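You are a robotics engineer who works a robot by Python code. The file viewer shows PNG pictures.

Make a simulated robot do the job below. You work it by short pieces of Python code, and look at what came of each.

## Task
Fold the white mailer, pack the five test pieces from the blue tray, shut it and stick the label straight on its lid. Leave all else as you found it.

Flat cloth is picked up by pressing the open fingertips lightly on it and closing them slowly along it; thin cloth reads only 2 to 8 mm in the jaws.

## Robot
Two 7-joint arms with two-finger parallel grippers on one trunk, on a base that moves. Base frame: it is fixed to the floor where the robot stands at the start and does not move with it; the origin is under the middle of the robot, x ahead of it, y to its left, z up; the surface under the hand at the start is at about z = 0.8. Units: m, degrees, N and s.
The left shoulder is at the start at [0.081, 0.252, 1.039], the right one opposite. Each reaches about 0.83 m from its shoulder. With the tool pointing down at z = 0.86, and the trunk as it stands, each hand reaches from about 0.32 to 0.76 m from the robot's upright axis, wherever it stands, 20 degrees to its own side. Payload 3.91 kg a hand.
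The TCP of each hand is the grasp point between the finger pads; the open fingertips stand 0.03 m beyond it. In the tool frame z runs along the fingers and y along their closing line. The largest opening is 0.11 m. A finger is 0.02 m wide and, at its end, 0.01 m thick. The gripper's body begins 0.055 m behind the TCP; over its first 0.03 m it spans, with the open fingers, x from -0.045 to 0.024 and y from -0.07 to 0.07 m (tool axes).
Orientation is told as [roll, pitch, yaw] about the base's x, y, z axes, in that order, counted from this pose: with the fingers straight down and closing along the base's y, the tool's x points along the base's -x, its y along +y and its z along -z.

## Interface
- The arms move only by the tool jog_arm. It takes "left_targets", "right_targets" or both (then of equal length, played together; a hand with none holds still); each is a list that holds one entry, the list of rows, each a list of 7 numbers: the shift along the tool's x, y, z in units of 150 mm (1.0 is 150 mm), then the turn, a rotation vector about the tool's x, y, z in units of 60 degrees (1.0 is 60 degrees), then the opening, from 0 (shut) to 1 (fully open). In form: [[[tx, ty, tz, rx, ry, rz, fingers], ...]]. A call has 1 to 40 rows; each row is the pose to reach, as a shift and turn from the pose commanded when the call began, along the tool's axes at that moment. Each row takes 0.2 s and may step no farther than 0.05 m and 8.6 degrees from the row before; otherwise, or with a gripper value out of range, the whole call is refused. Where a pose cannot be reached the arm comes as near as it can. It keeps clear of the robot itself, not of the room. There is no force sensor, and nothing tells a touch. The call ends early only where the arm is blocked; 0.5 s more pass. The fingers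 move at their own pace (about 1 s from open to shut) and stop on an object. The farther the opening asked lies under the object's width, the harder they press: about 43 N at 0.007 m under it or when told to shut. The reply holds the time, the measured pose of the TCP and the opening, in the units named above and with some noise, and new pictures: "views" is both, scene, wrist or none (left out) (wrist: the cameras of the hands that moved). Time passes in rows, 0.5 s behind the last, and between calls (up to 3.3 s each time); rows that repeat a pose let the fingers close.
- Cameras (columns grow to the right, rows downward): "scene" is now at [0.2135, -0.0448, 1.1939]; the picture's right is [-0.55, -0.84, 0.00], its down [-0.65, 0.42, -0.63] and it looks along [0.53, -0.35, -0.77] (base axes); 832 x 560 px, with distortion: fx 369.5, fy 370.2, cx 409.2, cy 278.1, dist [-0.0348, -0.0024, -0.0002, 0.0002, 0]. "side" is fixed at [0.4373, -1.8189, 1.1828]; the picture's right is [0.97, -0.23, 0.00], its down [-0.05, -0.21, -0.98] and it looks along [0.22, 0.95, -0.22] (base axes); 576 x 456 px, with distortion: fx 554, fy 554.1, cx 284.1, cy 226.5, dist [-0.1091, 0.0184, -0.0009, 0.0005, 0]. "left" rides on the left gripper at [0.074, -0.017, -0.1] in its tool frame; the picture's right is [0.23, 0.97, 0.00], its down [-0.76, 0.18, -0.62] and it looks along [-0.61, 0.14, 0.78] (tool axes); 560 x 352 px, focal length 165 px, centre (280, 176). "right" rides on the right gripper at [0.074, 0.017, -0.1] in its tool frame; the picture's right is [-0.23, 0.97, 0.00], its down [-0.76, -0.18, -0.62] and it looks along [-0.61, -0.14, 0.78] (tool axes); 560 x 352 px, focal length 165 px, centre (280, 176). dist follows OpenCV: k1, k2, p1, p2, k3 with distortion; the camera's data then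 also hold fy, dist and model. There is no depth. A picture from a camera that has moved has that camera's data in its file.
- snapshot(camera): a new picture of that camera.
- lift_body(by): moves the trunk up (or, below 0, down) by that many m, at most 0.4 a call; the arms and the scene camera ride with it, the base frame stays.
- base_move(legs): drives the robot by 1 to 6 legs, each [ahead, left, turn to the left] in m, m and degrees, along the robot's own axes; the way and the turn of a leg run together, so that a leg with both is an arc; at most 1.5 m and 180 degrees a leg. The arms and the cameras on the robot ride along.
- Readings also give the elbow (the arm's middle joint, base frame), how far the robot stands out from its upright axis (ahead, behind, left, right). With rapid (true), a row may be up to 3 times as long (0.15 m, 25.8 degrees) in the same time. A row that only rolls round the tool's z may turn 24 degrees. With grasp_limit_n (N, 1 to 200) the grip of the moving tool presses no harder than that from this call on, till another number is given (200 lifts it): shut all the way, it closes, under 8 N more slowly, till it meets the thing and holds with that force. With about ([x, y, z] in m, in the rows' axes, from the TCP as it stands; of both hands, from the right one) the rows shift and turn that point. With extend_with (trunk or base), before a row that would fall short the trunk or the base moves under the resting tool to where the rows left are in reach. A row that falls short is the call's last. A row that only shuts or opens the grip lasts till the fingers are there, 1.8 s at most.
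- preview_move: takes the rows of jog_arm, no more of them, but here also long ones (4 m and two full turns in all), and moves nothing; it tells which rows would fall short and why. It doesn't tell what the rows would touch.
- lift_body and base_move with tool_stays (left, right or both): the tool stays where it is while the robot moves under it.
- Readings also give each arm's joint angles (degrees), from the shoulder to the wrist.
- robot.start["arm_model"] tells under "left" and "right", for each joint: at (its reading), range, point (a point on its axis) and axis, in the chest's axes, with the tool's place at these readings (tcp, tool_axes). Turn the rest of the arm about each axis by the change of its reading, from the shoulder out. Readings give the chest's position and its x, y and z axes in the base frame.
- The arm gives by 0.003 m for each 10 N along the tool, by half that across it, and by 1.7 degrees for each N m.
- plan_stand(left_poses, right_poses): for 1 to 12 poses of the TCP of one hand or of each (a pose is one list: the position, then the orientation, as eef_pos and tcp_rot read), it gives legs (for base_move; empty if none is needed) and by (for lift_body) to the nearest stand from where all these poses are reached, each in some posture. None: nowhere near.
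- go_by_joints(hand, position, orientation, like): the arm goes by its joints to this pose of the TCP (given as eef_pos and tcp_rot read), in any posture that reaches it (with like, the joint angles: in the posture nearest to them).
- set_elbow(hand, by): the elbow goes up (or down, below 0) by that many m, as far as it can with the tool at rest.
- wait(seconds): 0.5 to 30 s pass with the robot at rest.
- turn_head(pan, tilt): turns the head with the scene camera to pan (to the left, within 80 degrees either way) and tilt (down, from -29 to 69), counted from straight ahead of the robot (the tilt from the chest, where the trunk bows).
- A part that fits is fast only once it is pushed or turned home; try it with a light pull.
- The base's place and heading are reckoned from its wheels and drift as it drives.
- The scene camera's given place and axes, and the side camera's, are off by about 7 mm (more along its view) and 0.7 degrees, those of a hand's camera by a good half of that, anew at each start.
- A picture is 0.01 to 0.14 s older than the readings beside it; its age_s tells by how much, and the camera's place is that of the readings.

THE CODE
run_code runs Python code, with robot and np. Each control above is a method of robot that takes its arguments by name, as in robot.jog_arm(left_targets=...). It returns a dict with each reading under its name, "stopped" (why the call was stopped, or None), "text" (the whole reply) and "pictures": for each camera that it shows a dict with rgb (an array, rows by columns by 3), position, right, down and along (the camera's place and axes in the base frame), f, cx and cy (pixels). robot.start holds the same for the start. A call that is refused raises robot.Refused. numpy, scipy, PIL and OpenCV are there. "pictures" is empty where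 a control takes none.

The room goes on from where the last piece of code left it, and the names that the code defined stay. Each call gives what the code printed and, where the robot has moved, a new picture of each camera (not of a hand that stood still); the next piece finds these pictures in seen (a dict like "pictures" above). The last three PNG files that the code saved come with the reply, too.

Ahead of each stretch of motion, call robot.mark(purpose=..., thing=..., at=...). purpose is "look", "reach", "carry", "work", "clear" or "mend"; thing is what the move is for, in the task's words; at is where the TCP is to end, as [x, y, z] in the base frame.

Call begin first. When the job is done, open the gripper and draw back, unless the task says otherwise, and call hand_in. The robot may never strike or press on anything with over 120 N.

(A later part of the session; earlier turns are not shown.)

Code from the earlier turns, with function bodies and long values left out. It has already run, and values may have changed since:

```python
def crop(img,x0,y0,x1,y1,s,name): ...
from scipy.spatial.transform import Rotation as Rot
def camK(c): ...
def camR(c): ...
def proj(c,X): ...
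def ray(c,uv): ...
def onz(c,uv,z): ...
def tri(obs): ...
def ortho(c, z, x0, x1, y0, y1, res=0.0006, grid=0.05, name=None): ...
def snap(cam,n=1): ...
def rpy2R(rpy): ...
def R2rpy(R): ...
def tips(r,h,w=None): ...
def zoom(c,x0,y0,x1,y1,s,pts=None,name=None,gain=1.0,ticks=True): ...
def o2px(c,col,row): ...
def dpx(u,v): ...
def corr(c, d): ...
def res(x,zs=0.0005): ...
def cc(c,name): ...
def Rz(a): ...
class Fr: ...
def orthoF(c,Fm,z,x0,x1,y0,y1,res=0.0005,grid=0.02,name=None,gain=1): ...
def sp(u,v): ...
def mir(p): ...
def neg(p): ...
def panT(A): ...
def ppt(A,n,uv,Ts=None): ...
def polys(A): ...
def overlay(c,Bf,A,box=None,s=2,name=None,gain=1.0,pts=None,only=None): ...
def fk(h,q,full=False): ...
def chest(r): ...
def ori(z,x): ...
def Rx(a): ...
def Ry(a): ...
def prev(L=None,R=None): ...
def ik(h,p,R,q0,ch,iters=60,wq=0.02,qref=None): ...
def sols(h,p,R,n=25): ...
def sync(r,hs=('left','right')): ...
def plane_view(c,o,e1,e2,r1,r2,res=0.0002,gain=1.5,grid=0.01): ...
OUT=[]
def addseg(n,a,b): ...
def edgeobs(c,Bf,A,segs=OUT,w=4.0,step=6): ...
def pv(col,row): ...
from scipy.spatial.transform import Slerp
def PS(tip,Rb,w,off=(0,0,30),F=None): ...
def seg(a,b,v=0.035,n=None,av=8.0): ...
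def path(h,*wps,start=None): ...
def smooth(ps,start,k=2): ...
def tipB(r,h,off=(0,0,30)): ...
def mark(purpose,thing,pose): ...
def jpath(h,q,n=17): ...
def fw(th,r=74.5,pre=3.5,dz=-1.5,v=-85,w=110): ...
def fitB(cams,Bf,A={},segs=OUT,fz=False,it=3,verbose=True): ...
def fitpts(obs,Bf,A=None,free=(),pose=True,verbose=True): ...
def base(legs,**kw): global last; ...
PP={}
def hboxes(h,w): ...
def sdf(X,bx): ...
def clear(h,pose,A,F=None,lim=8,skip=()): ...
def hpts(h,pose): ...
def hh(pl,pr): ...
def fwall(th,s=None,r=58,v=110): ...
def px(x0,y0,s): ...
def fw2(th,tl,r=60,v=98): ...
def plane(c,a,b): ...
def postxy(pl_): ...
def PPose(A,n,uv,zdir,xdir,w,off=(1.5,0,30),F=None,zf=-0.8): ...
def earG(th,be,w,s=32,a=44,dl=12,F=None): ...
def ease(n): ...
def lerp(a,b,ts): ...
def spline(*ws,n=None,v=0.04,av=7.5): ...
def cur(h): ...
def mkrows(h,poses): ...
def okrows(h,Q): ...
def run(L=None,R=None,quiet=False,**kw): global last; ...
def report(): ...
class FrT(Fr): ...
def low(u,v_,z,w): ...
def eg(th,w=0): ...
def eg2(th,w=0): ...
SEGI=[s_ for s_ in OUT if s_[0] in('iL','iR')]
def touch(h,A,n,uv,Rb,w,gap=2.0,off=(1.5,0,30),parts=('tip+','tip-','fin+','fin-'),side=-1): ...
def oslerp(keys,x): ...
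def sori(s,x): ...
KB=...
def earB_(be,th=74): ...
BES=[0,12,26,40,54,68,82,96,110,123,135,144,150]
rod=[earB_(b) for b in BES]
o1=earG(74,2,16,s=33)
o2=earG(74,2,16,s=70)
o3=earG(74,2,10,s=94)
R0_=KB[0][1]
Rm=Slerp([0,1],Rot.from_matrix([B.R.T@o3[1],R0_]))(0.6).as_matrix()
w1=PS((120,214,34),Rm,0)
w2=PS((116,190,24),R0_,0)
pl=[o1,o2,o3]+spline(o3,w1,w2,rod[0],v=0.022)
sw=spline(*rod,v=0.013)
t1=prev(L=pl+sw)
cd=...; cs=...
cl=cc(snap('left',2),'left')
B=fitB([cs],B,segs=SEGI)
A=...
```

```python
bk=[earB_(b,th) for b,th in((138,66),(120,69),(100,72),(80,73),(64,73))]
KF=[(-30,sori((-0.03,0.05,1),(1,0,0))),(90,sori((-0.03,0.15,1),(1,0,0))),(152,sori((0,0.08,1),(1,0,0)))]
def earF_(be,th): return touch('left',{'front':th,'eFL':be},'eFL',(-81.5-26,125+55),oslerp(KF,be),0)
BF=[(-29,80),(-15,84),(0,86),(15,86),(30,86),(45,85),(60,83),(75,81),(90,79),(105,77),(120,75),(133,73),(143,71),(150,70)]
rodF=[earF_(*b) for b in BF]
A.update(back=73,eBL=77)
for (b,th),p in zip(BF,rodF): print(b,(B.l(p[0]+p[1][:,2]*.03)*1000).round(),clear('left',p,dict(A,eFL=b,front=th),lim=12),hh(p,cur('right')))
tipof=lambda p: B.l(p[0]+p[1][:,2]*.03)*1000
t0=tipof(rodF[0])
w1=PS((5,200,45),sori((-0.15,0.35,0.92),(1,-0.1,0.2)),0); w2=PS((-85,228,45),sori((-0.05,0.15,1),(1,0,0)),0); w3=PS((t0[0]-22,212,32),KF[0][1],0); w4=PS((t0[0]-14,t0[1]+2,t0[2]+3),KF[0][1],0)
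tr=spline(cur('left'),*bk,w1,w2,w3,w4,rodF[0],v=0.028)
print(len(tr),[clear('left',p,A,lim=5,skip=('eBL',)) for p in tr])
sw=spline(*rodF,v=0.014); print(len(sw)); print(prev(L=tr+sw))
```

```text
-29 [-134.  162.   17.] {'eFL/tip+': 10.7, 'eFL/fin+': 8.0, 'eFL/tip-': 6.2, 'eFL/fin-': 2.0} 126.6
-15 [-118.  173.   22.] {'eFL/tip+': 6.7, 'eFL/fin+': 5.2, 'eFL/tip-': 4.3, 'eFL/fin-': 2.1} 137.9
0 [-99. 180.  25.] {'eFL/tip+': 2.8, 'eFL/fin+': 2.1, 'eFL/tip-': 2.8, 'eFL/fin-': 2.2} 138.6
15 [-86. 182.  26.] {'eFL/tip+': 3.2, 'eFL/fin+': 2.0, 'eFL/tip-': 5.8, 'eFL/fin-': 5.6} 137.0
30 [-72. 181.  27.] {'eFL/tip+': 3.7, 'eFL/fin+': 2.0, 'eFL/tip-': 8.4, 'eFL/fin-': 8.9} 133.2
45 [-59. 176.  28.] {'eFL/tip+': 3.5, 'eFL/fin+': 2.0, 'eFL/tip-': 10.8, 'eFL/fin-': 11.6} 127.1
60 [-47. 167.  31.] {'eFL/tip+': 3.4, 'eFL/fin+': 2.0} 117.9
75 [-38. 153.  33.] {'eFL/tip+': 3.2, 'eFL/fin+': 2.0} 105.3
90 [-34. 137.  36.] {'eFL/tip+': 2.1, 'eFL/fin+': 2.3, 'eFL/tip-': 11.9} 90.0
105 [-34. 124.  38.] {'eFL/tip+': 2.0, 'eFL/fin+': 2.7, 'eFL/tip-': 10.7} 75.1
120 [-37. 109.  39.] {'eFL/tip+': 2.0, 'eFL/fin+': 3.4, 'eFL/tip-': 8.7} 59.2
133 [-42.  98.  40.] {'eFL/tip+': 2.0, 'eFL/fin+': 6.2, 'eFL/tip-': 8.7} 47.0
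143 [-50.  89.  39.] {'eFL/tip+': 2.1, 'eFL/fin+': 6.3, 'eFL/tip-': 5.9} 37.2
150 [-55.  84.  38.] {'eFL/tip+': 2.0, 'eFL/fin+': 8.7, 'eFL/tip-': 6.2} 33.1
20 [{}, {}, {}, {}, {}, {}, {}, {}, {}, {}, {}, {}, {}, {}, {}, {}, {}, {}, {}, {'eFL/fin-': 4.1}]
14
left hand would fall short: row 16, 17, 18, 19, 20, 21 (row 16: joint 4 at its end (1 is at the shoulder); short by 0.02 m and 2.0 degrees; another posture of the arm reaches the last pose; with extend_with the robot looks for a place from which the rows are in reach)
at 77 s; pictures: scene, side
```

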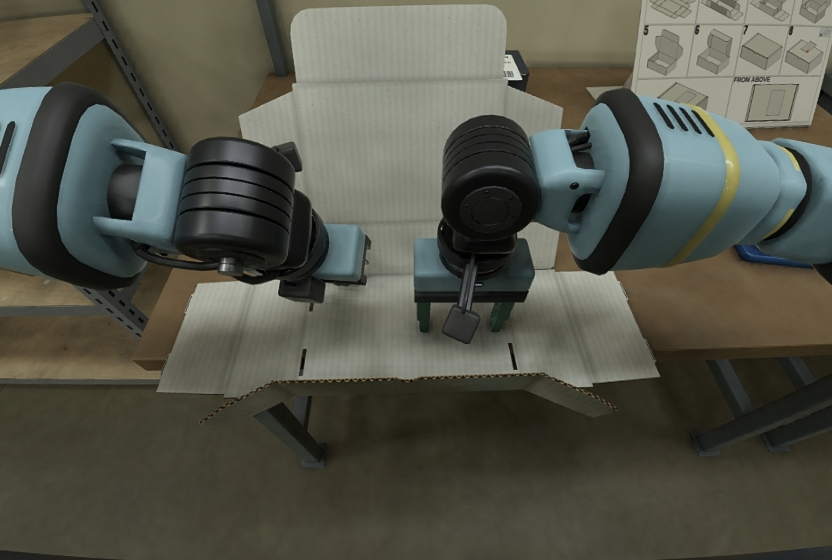

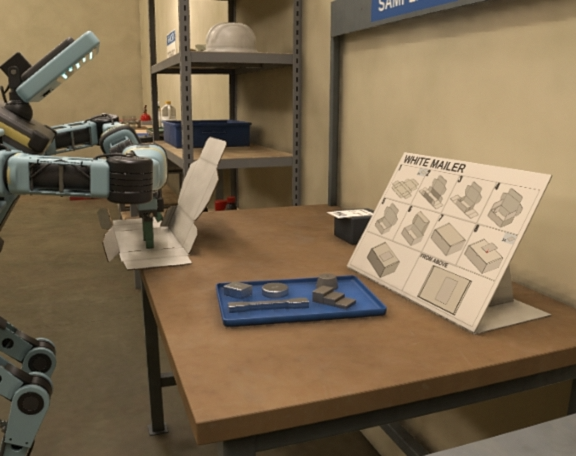

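```python
KF=[(-30,sori((0.0,0.8,0.6),(1,0,0))),(15,sori((-0.03,0.66,0.75),(1,0,0))),(90,sori((-0.03,0.3,0.95),(1,0,0))),(152,sori((0,0.1,1),(1,0,0)))]
def earF_(be,th): return touch('left',{'front':th,'eFL':be},'eFL',(-81.5-np.interp(be,[-30,30],[28,26]),125+np.interp(be,[-30,30],[50,55])),oslerp(KF,be),0)
BF=[(-29,80),(-15,84),(0,86),(15,86),(30,86),(45,85),(60,83),(75,81),(90,79),(105,77),(120,75),(133,73),(143,71),(150,70)]
rodF=[earF_(*b) for b in BF]
for (b,th),p in zip(BF,rodF): print(b,tipof(p).round(),clear('left',p,dict(A,eFL=b,front=th),lim=12),hh(p,cur('right')))
t0=tipof(rodF[0])
w1=PS((5,200,45),sori((-0.1,0.55,0.83),(1,-0.1,0.2)),0); w2=PS((-85,226,42),sori((0,0.75,0.66),(1,0,0)),0); w3=PS((t0[0]-8,212,36),KF[0][1],0); w4=PS((t0[0]-10,t0[1]+12,t0[2]+6),KF[0][1],0)
tr=spline(cur('left'),*bk,w1,w2,w3,w4,rodF[0],v=0.028)
print(len(tr),[clear('left',p,A,lim=5,skip=('eBL',)) for p in tr])
sw=spline(*rodF,v=0.014); print(len(sw)); t1=prev(L=tr+sw); print(t1)
if t1.startswith('every'):
    mark('reach','white mailer left front ear',rodF[0]); run(L=tr)
    cs=cc(snap('scene',2),'scene'); cl=cc(snap('left',2),'left')
    overlay(cs,B,A,box=(100,100,500,440),s=3,name='a.png'); overlay(cl,B,A,s=2,name='b.png')
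```

```text
-29 [-142.  152.   18.] {'eFL/fin+': 2.0, 'eFL/tip-': 11.8, 'eFL/fin-': 2.0} 190.6
-15 [-121.  169.   24.] {'eFL/tip+': 6.2, 'eFL/fin+': 2.0, 'eFL/tip-': 4.8, 'eFL/fin-': 2.4} 191.4
0 [-99. 177.  26.] {'eFL/tip+': 2.5, 'eFL/fin+': 2.1, 'eFL/tip-': 3.1, 'eFL/fin-': 2.8} 189.3
15 [-84. 180.  26.] {'eFL/tip+': 2.0, 'eFL/fin+': 5.3, 'eFL/tip-': 4.8, 'eFL/fin-': 8.5} 187.1
30 [-70. 180.  27.] {'eFL/tip+': 2.0, 'eFL/fin+': 7.5, 'eFL/tip-': 6.2} 182.4
45 [-56. 174.  28.] {'eFL/tip+': 2.0, 'eFL/fin+': 7.5, 'eFL/tip-': 7.3} 167.3
60 [-46. 164.  31.] {'eFL/tip+': 2.1, 'eFL/fin+': 8.0, 'eFL/tip-': 9.4} 149.2
75 [-38. 151.  33.] {'eFL/tip+': 2.1, 'eFL/fin+': 7.3, 'eFL/tip-': 10.3} 127.7
90 [-34. 137.  36.] {'eFL/tip+': 2.1, 'eFL/fin+': 6.5, 'eFL/tip-': 11.4} 104.5
105 [-34. 123.  38.] {'eFL/tip+': 2.0, 'eFL/fin+': 6.1, 'eFL/tip-': 10.4} 86.5
120 [-37. 109.  39.] {'eFL/tip+': 2.1, 'eFL/fin+': 5.5, 'eFL/tip-': 8.5} 67.4
133 [-42.  98.  40.] {'eFL/tip+': 2.0, 'eFL/fin+': 7.4, 'eFL/tip-': 8.7} 52.6
143 [-50.  89.  39.] {'eFL/tip+': 2.1, 'eFL/fin+': 7.3, 'eFL/tip-': 5.9} 40.7
150 [-55.  84.  38.] {'eFL/tip+': 2.0, 'eFL/fin+': 9.1, 'eFL/tip-': 6.2} 35.1
20 [{}, {}, {}, {}, {}, {}, {}, {}, {}, {}, {}, {}, {}, {}, {}, {}, {}, {}, {}, {'eFL/fin+': 4.4, 'eFL/fin-': 4.4}]
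16
left hand would fall short: row 19, 20 (row 19: joint 4 at its end (1 is at the shoulder); short by 0.028 m and 0.0 degrees; another posture of the arm reaches the last pose; with extend_with the robot looks for a place from which the rows are in reach)
at 77 s; pictures: scene, side
```

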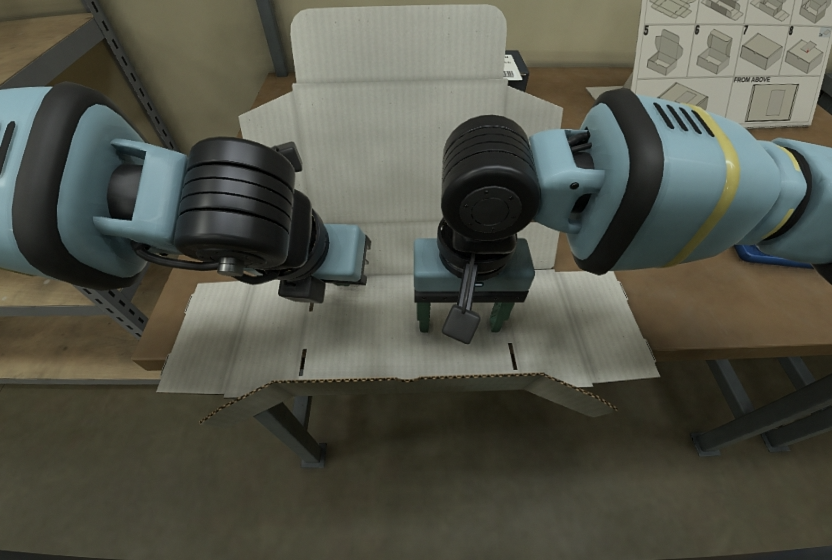

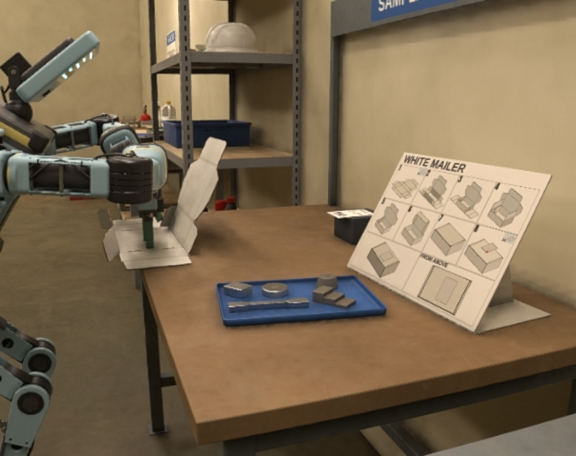

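```python
KF=[(-30,sori((0.08,0.85,0.52),(1,0,0))),(15,sori((-0.0,0.7,0.72),(1,0,0))),(90,sori((-0.03,0.3,0.95),(1,0,0))),(152,sori((0,0.1,1),(1,0,0)))]
def earF_(be,th): return touch('left',{'front':th,'eFL':be},'eFL',(-81.5-np.interp(be,[-30,30],[30,26]),125+np.interp(be,[-30,10],[68,55])),oslerp(KF,be),0)
rodF=[earF_(*b) for b in BF]
t0=tipof(rodF[0]); print(t0)
w1=PS((5,200,45),sori((-0.1,0.55,0.83),(1,-0.1,0.2)),0); w2=PS((-85,226,42),sori((0,0.78,0.62),(1,0,0)),0); w3=PS((t0[0]-7,214,36),KF[0][1],0); w4=PS((t0[0]-9,t0[1]+10,t0[2]+4),KF[0][1],0)
tr=spline(cur('left'),*bk,w1,w2,w3,w4,rodF[0],v=0.028)
print(len(tr),[clear('left',p,A,lim=7,skip=('eBL',)) for p in tr])
sw=spline(*rodF,v=0.014); print(len(sw),[clear('left',p,A,lim=7,skip=('eBL','eFL')) for p in sw]); t1=prev(L=tr+sw); print(t1)
if t1.startswith('every'):
    mark('reach','white mailer left front ear',rodF[0]); run(L=tr)
    cs=cc(snap('scene',2),'scene'); cl=cc(snap('left',2),'left')
    overlay(cs,B,A,box=(100,100,500,440),s=3,name='a.png'); overlay(cl,B,A,s=2,name='b.png')
```

```text
[-144.9976  170.5035   19.524 ]
19 [{}, {}, {}, {}, {}, {}, {}, {}, {}, {}, {}, {}, {}, {}, {}, {}, {}, {}, {'eFL/fin+': 4.3}]
15 [{}, {}, {}, {}, {}, {}, {}, {}, {}, {}, {}, {}, {}, {}, {}]
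every row is in reach
t 81.3 left tip [-144.3  168.7   19. ] err [ 0.7 -1.8 -0.6] [-0.1  0.3 -0. ] w 0.0 q [ 116.   87. -108.  140.  -51.   38.   18.]
t 81.3 right tip [ -0.5 -63.1   2.2] err [-2.4 -0.4  8.2] [-0.  -0.2  0.3] w 0.0751 q [120.  24. -89. 109.  86. -90.  86.]
at 81 s; pictures: scene, left, side, a.png, b.png
```

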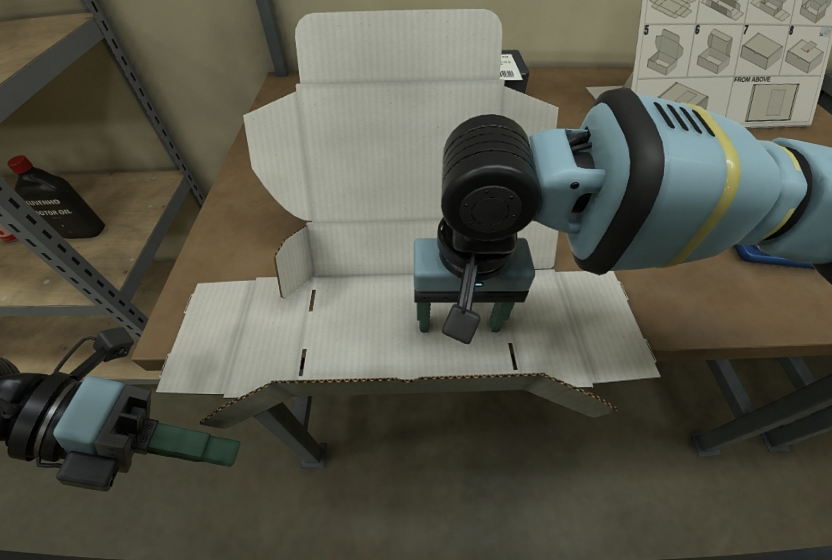

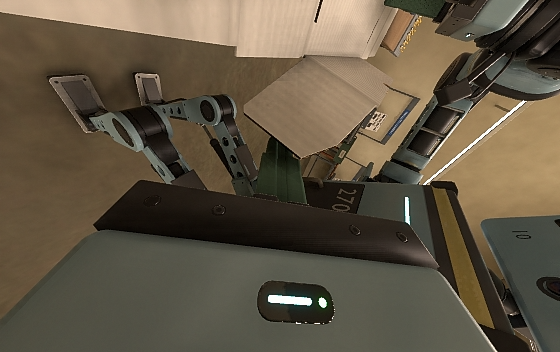

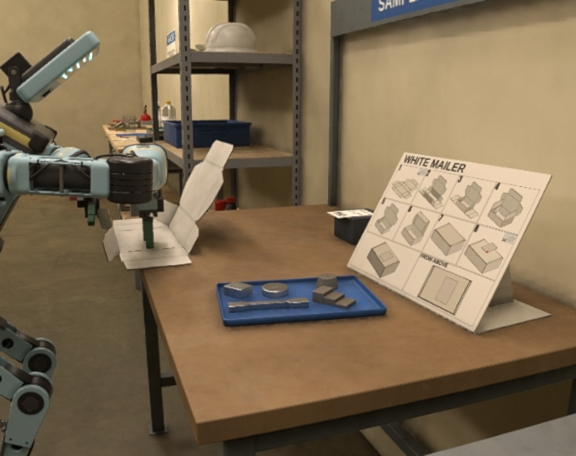

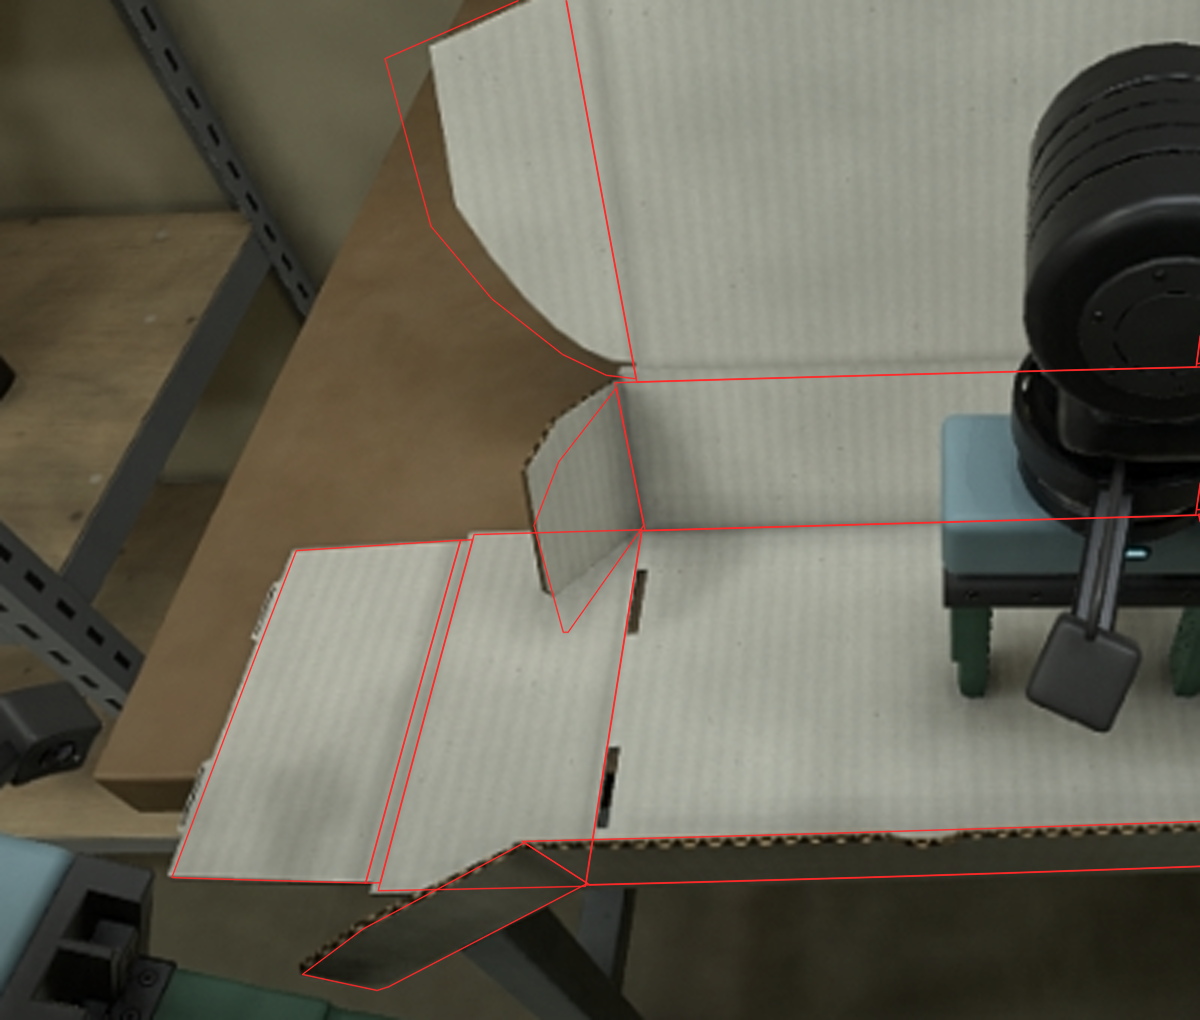

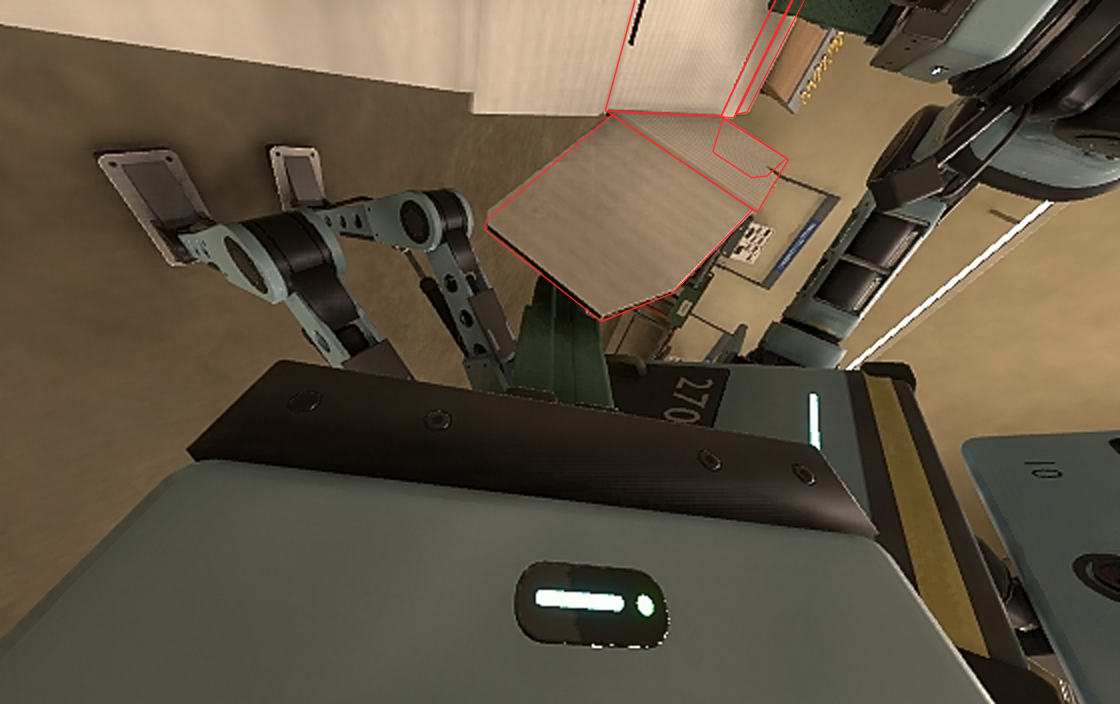

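```python
q=px(100,100,3)
_,A=fitpts([(cs,'wL',(285.5,183),q(430,46)),(cs,'back',(156.5,125),q(621,367)),(cs,'eBL',(138.5,203),q(527,468)),(cs,'eBL',(85,202),q(549,594))],B,dict(A,back=60,eBL=73),free=('back','eBL','lid'),pose=False)
mark('work','white mailer left front ear',rodF[-1]); run(L=sw)
cs=cc(snap('scene',2),'scene'); cl=cc(snap('left',2),'left')
Bn=fitB([cs],B,segs=SEGI)
A.update(eFL=150,front=72)
overlay(cs,Bn,A,box=(100,100,500,440),s=3,name='a.png'); overlay(cl,Bn,A,s=2,name='b.png')
```

```text
res [-0.  -0.4  0.9  0.2 -0.3 -0.4  0.3  0.6] shift [0. 0. 0.] turn 0.0 {'back': np.float64(60.0), 'eBL': np.float64(74.4), 'lid': np.float64(1.5)}
t 84.6 left tip [-55.   84.5  35.5] err [-0.3  0.1 -2.5] [-0.   0.1 -0.2] w 0.0 q [ 143.   33. -109.  127.  -81.   68.   91.]
t 84.6 right tip [ -0.4 -63.    2.2] err [-2.3 -0.3  8.2] [-0.  -0.2  0.2] w 0.0751 q [120.  24. -89. 109.  86. -90.  86.]
n [26] rms 0.49 shift [0.3 1.2 0. ] turn -0.06
at 85 s; pictures: scene, left, side, a.png, b.png
```

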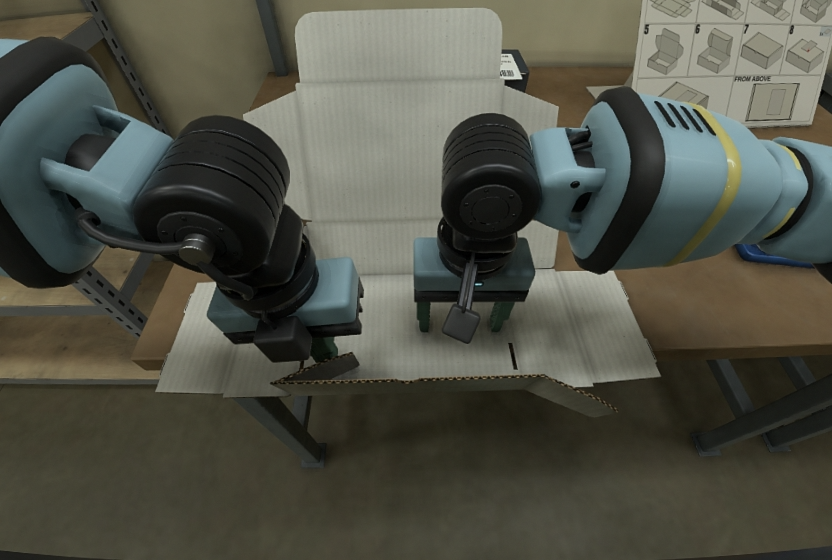

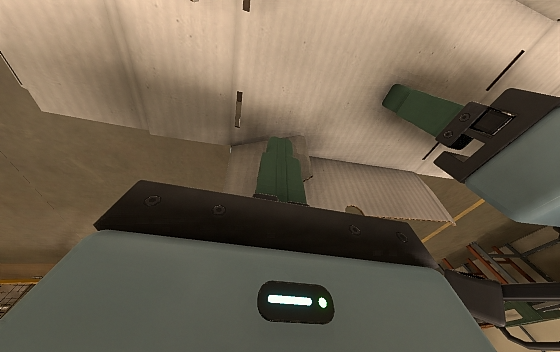

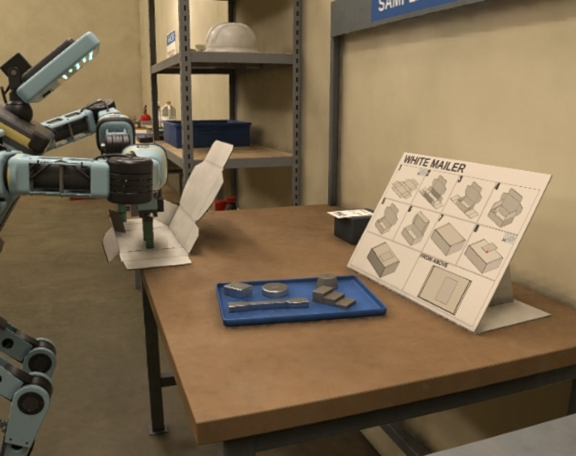

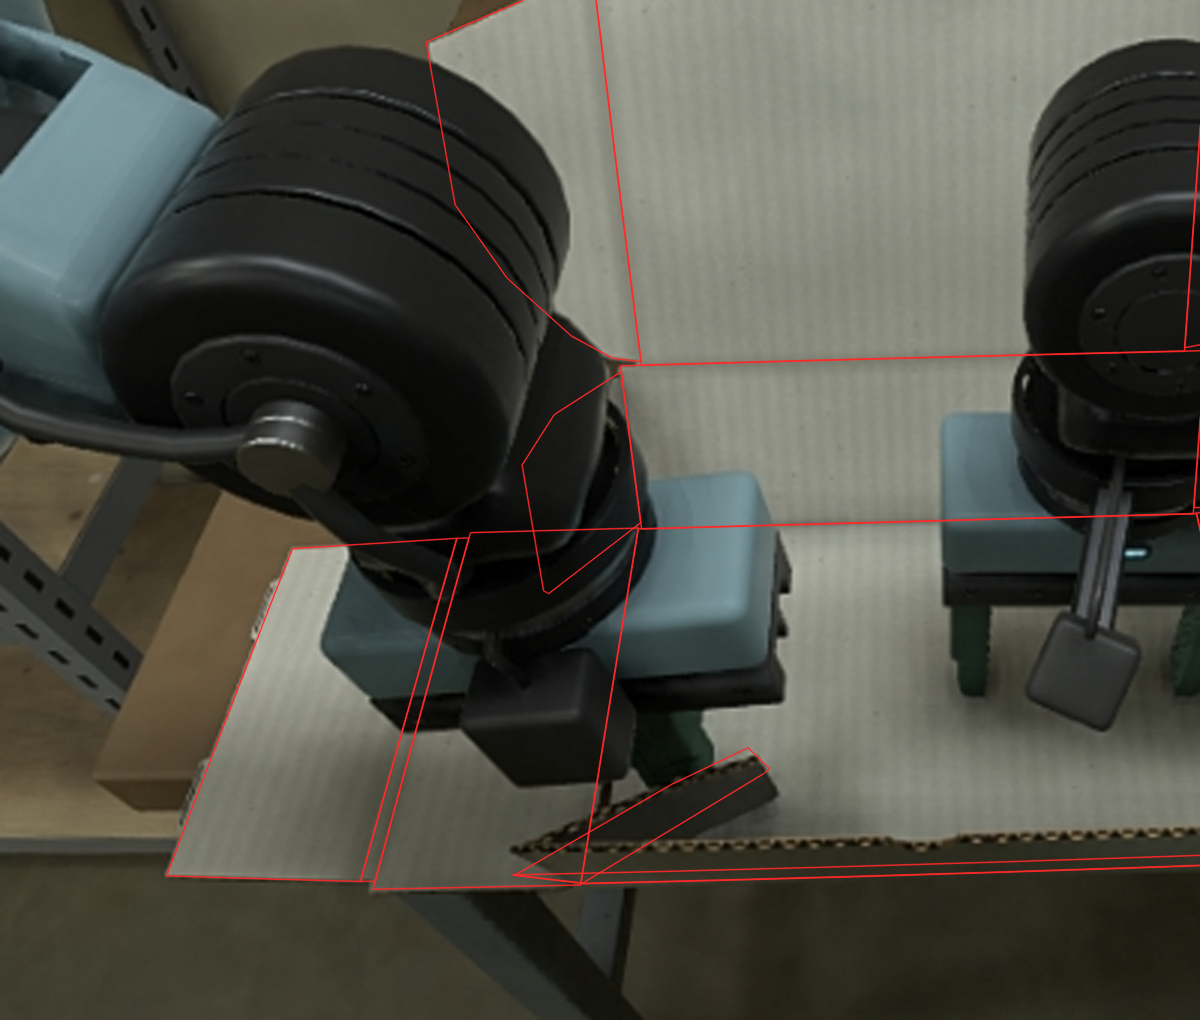

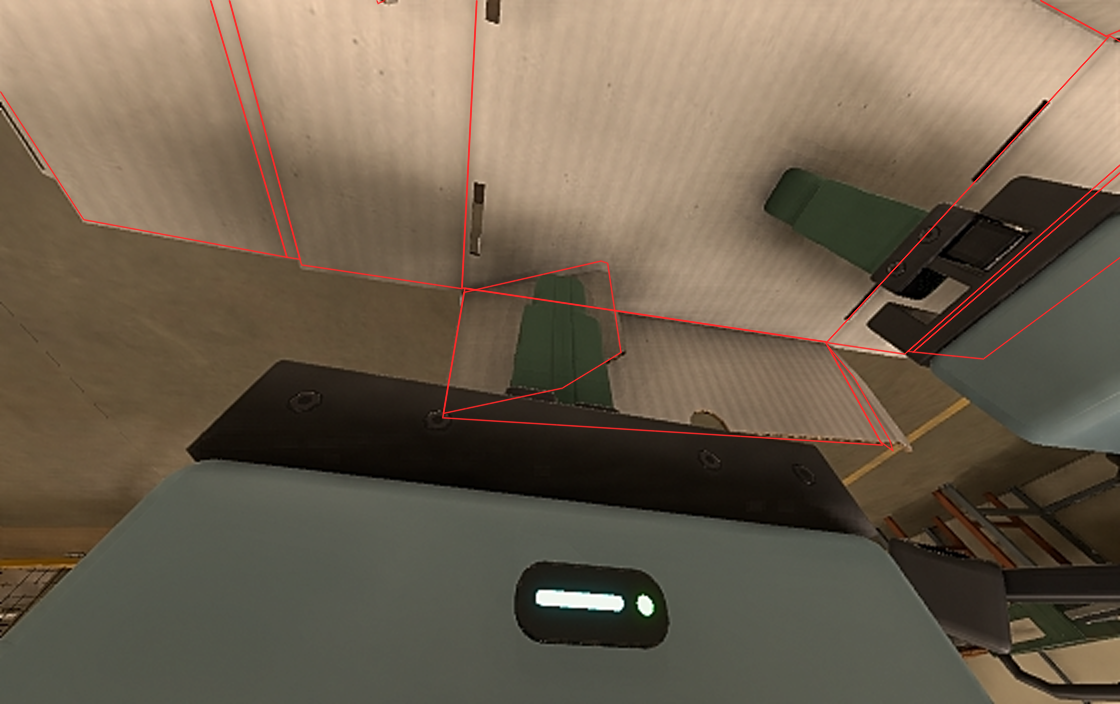

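```python
B=Bn
A.update(front=79,eFL=77,back=60,eBL=74.4)
def attach(pose,A,n):
    R,t=panT(A)[n]; Rw=B.R@R; tw=B.w(t); return (Rw.T@(pose[0]-tw),Rw.T@pose[1])
def carried(G,A,n,w):
    R,t=panT(A)[n]; Rw=B.R@R; return (B.w(t)+Rw@G[0],Rw@G[1],w/110)
Rh=Ry(-11)@ori((0,0,-1),(1,0,0))
hfin=PS((13,126,3),Rh,0); Af=dict(A,back=83.5,eBL=90)
G=attach(hfin,Af,'eBL')
print(clear('left',hfin,Af,lim=12))
g0=carried(G,A,'eBL',26); print(tipof(g0),clear('left',g0,A,lim=12))
gup=(g0[0]-g0[1][:,2]*0.075,g0[1],26/110); print(tipof(gup),clear('left',gup,A,lim=12))
more=[earF_(b,th) for b,th in((156,72),(159,72))]
bk=[earF_(b,th) for b,th in((145,76),(125,77),(100,78),(78,79),(66,79))]
w1=PS((-28,172,78),sori((0.02,0.3,0.95),(1,0,0)),10)
gup2=(gup[0]+B.R@np.array([-0.012,0.008,0.006]),gup[1],26/110)
tr=more+spline(more[-1],*bk,w1,gup2,gup,v=0.026)+lerp(gup,g0,[.3,.6,.85,1])
print(len(tr),[clear('left',p,A,lim=7,skip=('eFL',)) for p in tr],[clear('left',p,A,lim=7) for p in tr[7:]])
up=[carried(G,dict(A,back=60+23.5*t,eBL=74.4+15.6*t),'eBL',0) for t in ease(7)]
print([hh(p,cur('right')) for p in more+up],clear('right',cur('right'),Af,lim=25))
print(prev(L=tr+up))
```

```text
{'base/tip+': 1.6, 'base/tip-': 1.5, 'lid/cam': 9.0, 'eFL/tip-': 11.0, 'eFL/fin-': 9.2, 'eFL/knu-': 4.6, 'eFL/body': 6.9, 'eFL/block': 9.7, 'eBL/tip+': -1.0, 'eBL/fin+': -1.0, 'eBL/knu+': 7.5, 'eBL/tip-': 1.0, 'eBL/fin-': 1.0, 'eBL/knu-': 7.5, 'wL/cam': 7.6, 'oL/tip+': 1.5, 'oL/tip-': 1.4, 'table/tip+': 3.0, 'table/tip-': 3.0}
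[ 22.2926 144.3571  28.6712] {'lid/cam': 11.2, 'eBL/tip+': 12.0, 'eBL/fin+': 12.0, 'wL/cam': -1.6}
[ 39.2451 150.422  101.478 ] {}
16 [{}, {}, {}, {}, {}, {}, {}, {}, {}, {}, {}, {}, {}, {'wL/cam': 5.2}, {'wL/cam': -0.1}, {'wL/cam': -1.6}] [{}, {}, {}, {}, {}, {}, {'wL/cam': 5.2}, {'wL/cam': -0.1}, {'wL/cam': -1.6}]
[32.9, 32.4, 91.1, 87.1, 81.8, 76.6, 72.4, 68.7, 67.2] {'base/tip+': -5.0, 'base/fin+': 22.0, 'base/tip-': -5.0, 'base/fin-': 22.0, 'oR/tip-': 14.8, 'oR/fin-': 24.5, 'table/tip+': -4.4, 'table/fin+': 23.6, 'table/tip-': -4.4, 'table/fin-': 23.6}
every row is in reach
at 85 s; pictures: scene, side
```

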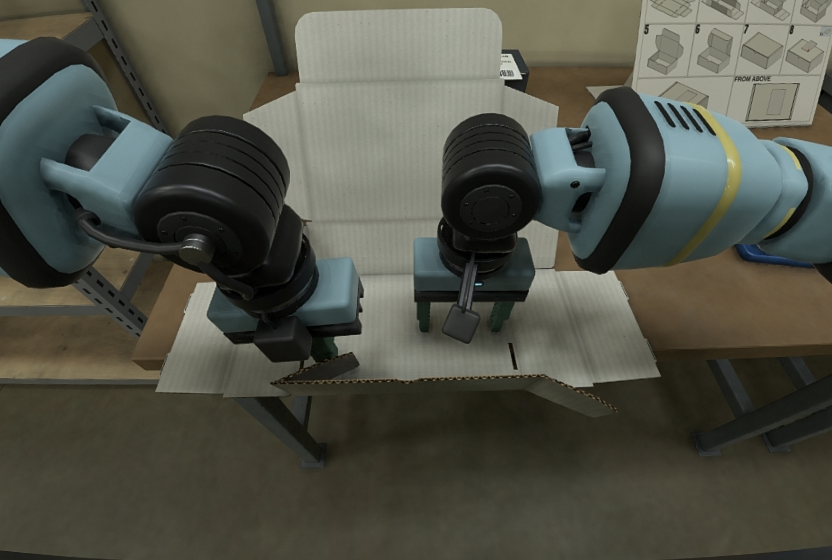

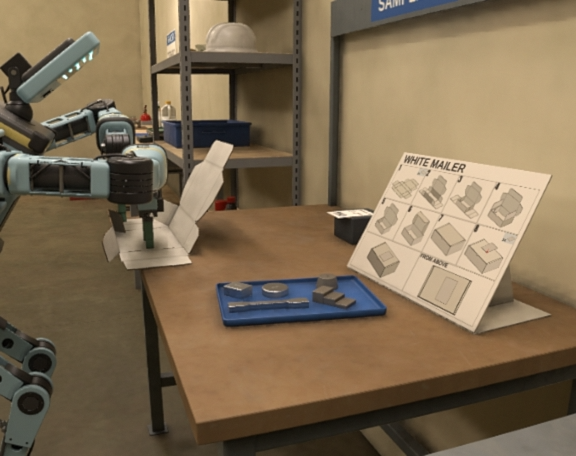

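```python
Rh=Ry(-14.5)@ori((0,0,-1),(1,0,0)); hfin=PS((16,126,3.5),Rh,0); G=attach(hfin,Af,'eBL')
g0=carried(G,A,'eBL',26); gup=(g0[0]-g0[1][:,2]*0.075,g0[1],26/110); gup2=(gup[0]+B.R@np.array([-0.012,0.008,0.006]),gup[1],26/110)
print(clear('left',hfin,Af,lim=9),clear('left',g0,A,lim=9))
tr=more+spline(more[-1],*bk,w1,gup2,gup,v=0.026)+lerp(gup,g0,[.3,.6,.85,1])
mark('reach','white mailer left back ear',g0); run(L=tr)
cs=cc(snap('scene',2),'scene'); cl=cc(snap('left',2),'left')
overlay(cs,B,A,box=(100,100,500,440),s=3,name='a.png'); overlay(cl,B,A,s=2,name='b.png')
```

```text
{'base/tip+': 1.5, 'base/tip-': 1.4, 'eFL/fin-': 8.0, 'eFL/knu-': 3.3, 'eFL/body': 4.4, 'eFL/block': 6.5, 'eBL/tip+': -1.0, 'eBL/fin+': -1.0, 'eBL/knu+': 8.3, 'eBL/tip-': 1.0, 'eBL/fin-': 1.0, 'eBL/knu-': 8.4, 'oL/tip+': 1.7, 'oL/tip-': 1.4, 'table/tip+': 3.0, 'table/tip-': 3.0} {'wL/cam': 3.1}
t 88.2 left tip [ 26.6 143.2  26.3] err [ 1.5 -0.5 -1.7] [0.2 0.  0.1] w 0.0252 q [ 137.   38. -108.  105.  -70.   77.   50.]
t 88.2 right tip [ -0.6 -64.3   2.2] err [-2.3 -0.3  8.2] [-0.  -0.2  0.2] w 0.0751 q [120.  24. -89. 109.  86. -90.  86.]
at 88 s; pictures: scene, left, side, a.png, b.png
```

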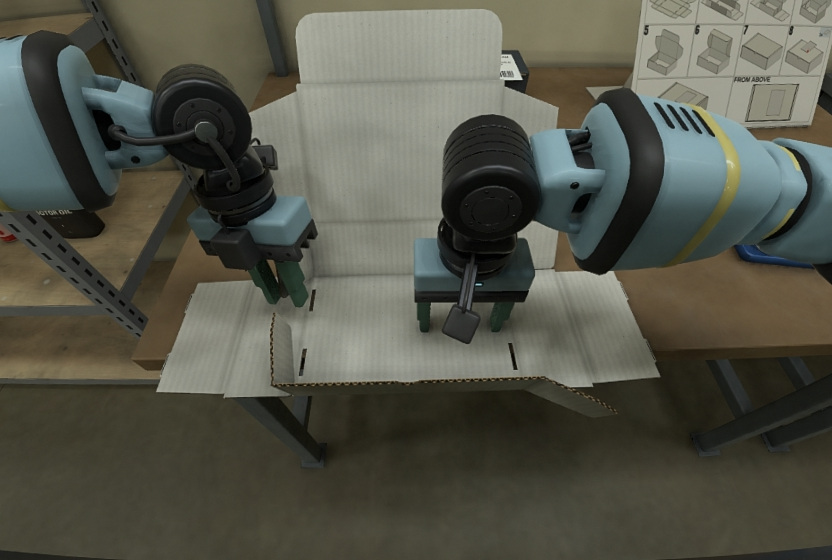

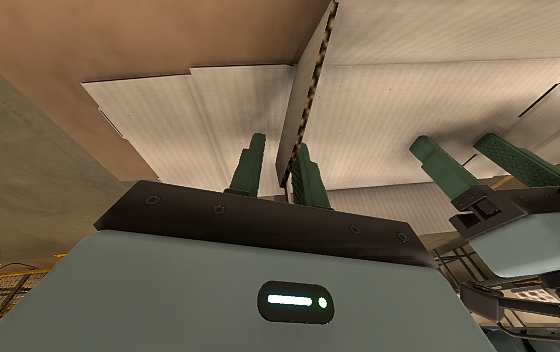

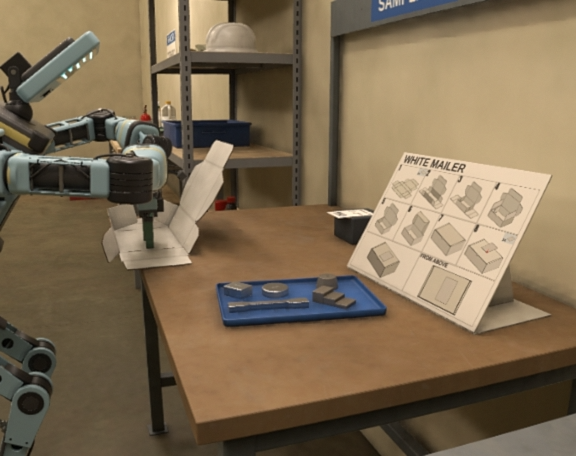

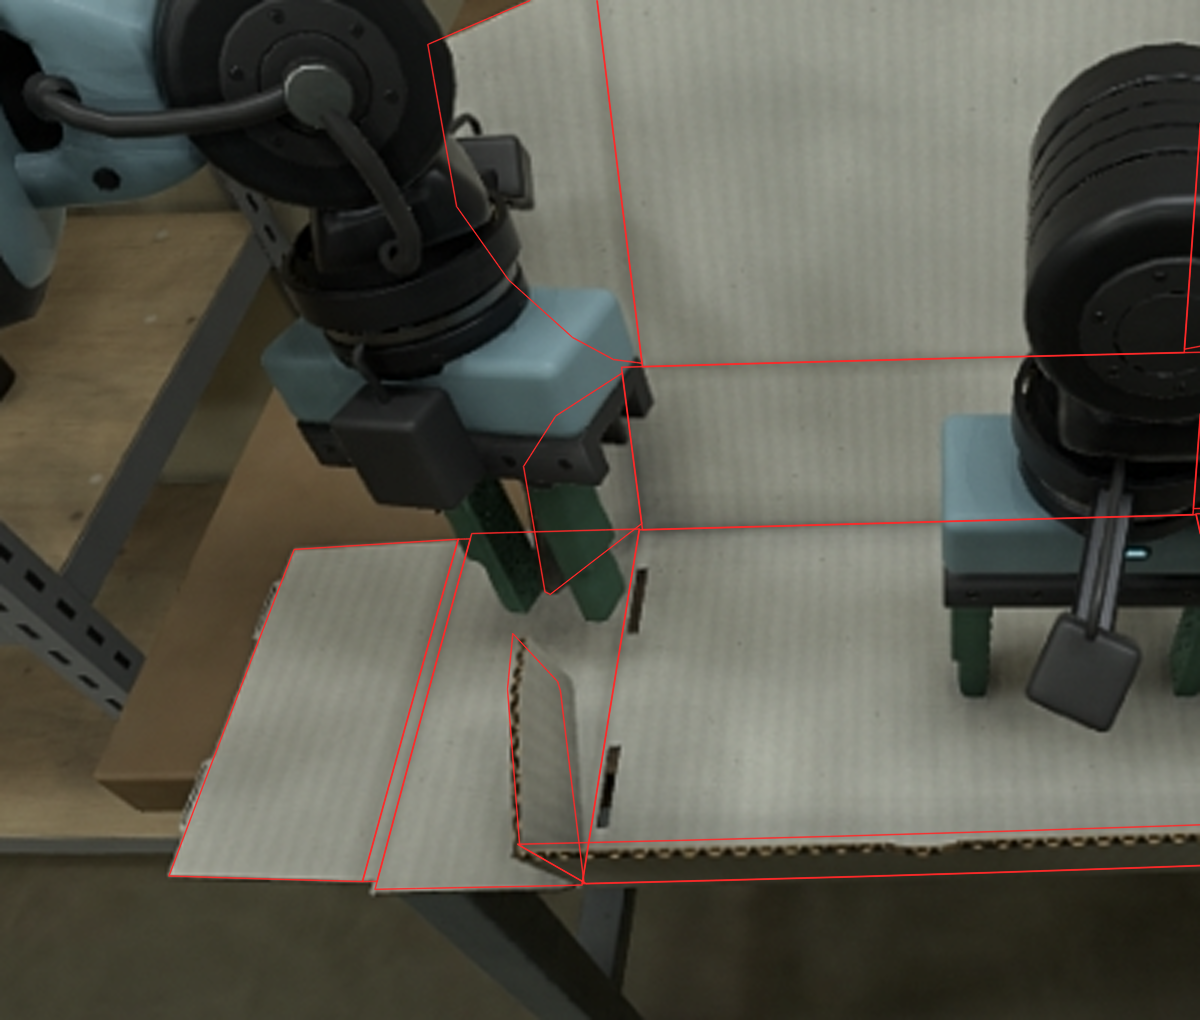

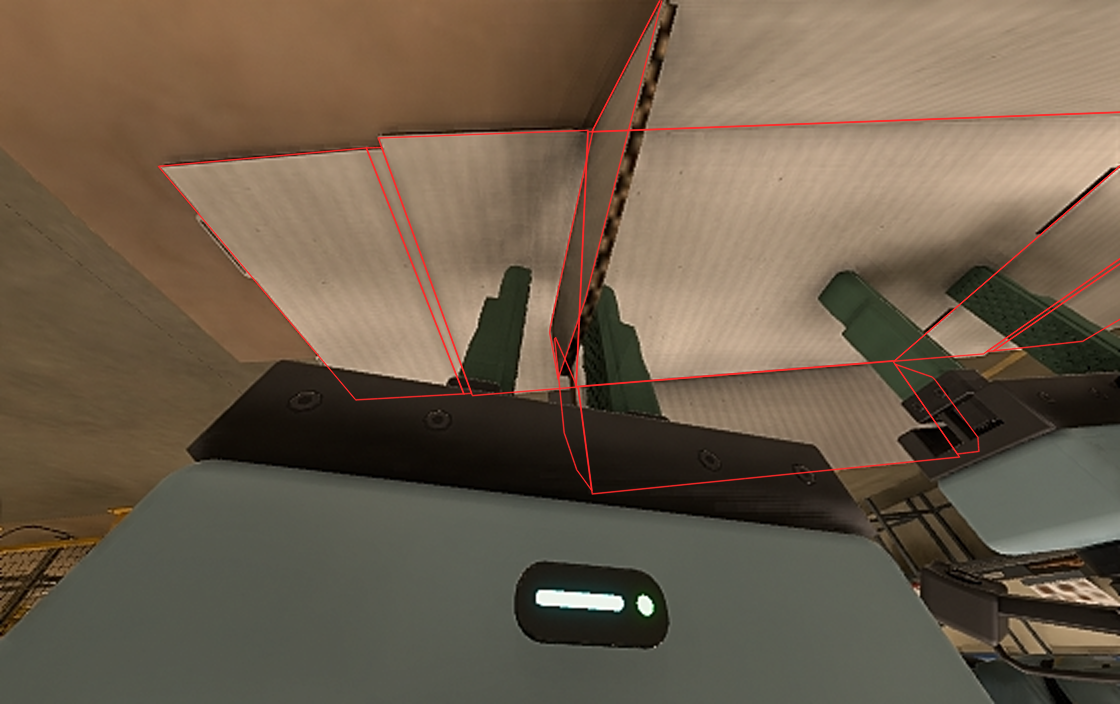

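```python
A.update(front=77.5,eFL=80)
g1=carried(G,A,'eBL',0)
up=[carried(G,dict(A,back=60+23.5*t,eBL=74.4+15.6*t),'eBL',0) for t in ease(7)]
holdL=(hfin[0]+[0,0,-0.008],hfin[1],0)
mark('work','white mailer back wall',holdL); run(L=[g1],quiet=True); run(L=up+lerp(hfin,holdL,[.5,1]))
Af=dict(A,back=83.5,eBL=90)
cs=cc(snap('scene',2),'scene'); cl=cc(snap('left',2),'left'); cd=cc(snap('side',2),'side')
Bn=fitB([cs],B,segs=SEGI)
overlay(cs,B,Af,box=(100,0,700,440),s=2,name='a.png'); overlay(cl,B,Af,s=2,name='b.png'); overlay(cd,B,Af,box=(80,100,310,290),s=5,name='c.png')
```

```text
t 90.9 left tip [ 16.8 127.    3.7] err [1.  1.1 8.2] [-0.1  0.4 -0.2] w 0.0023 q [ 142.   35. -115.  124. -100.   69.   92.]
t 90.9 right tip [ -1.  -64.1   2.2] err [-2.7 -0.2  8.2] [ 0.1 -0.2  0.5] w 0.0751 q [120.  24. -89. 109.  86. -90.  85.]
n [20] rms 0.62 shift [-0.6 -0.4  0. ] turn 0.44
at 91 s; pictures: scene, left, side, a.png, b.png, c.png
```

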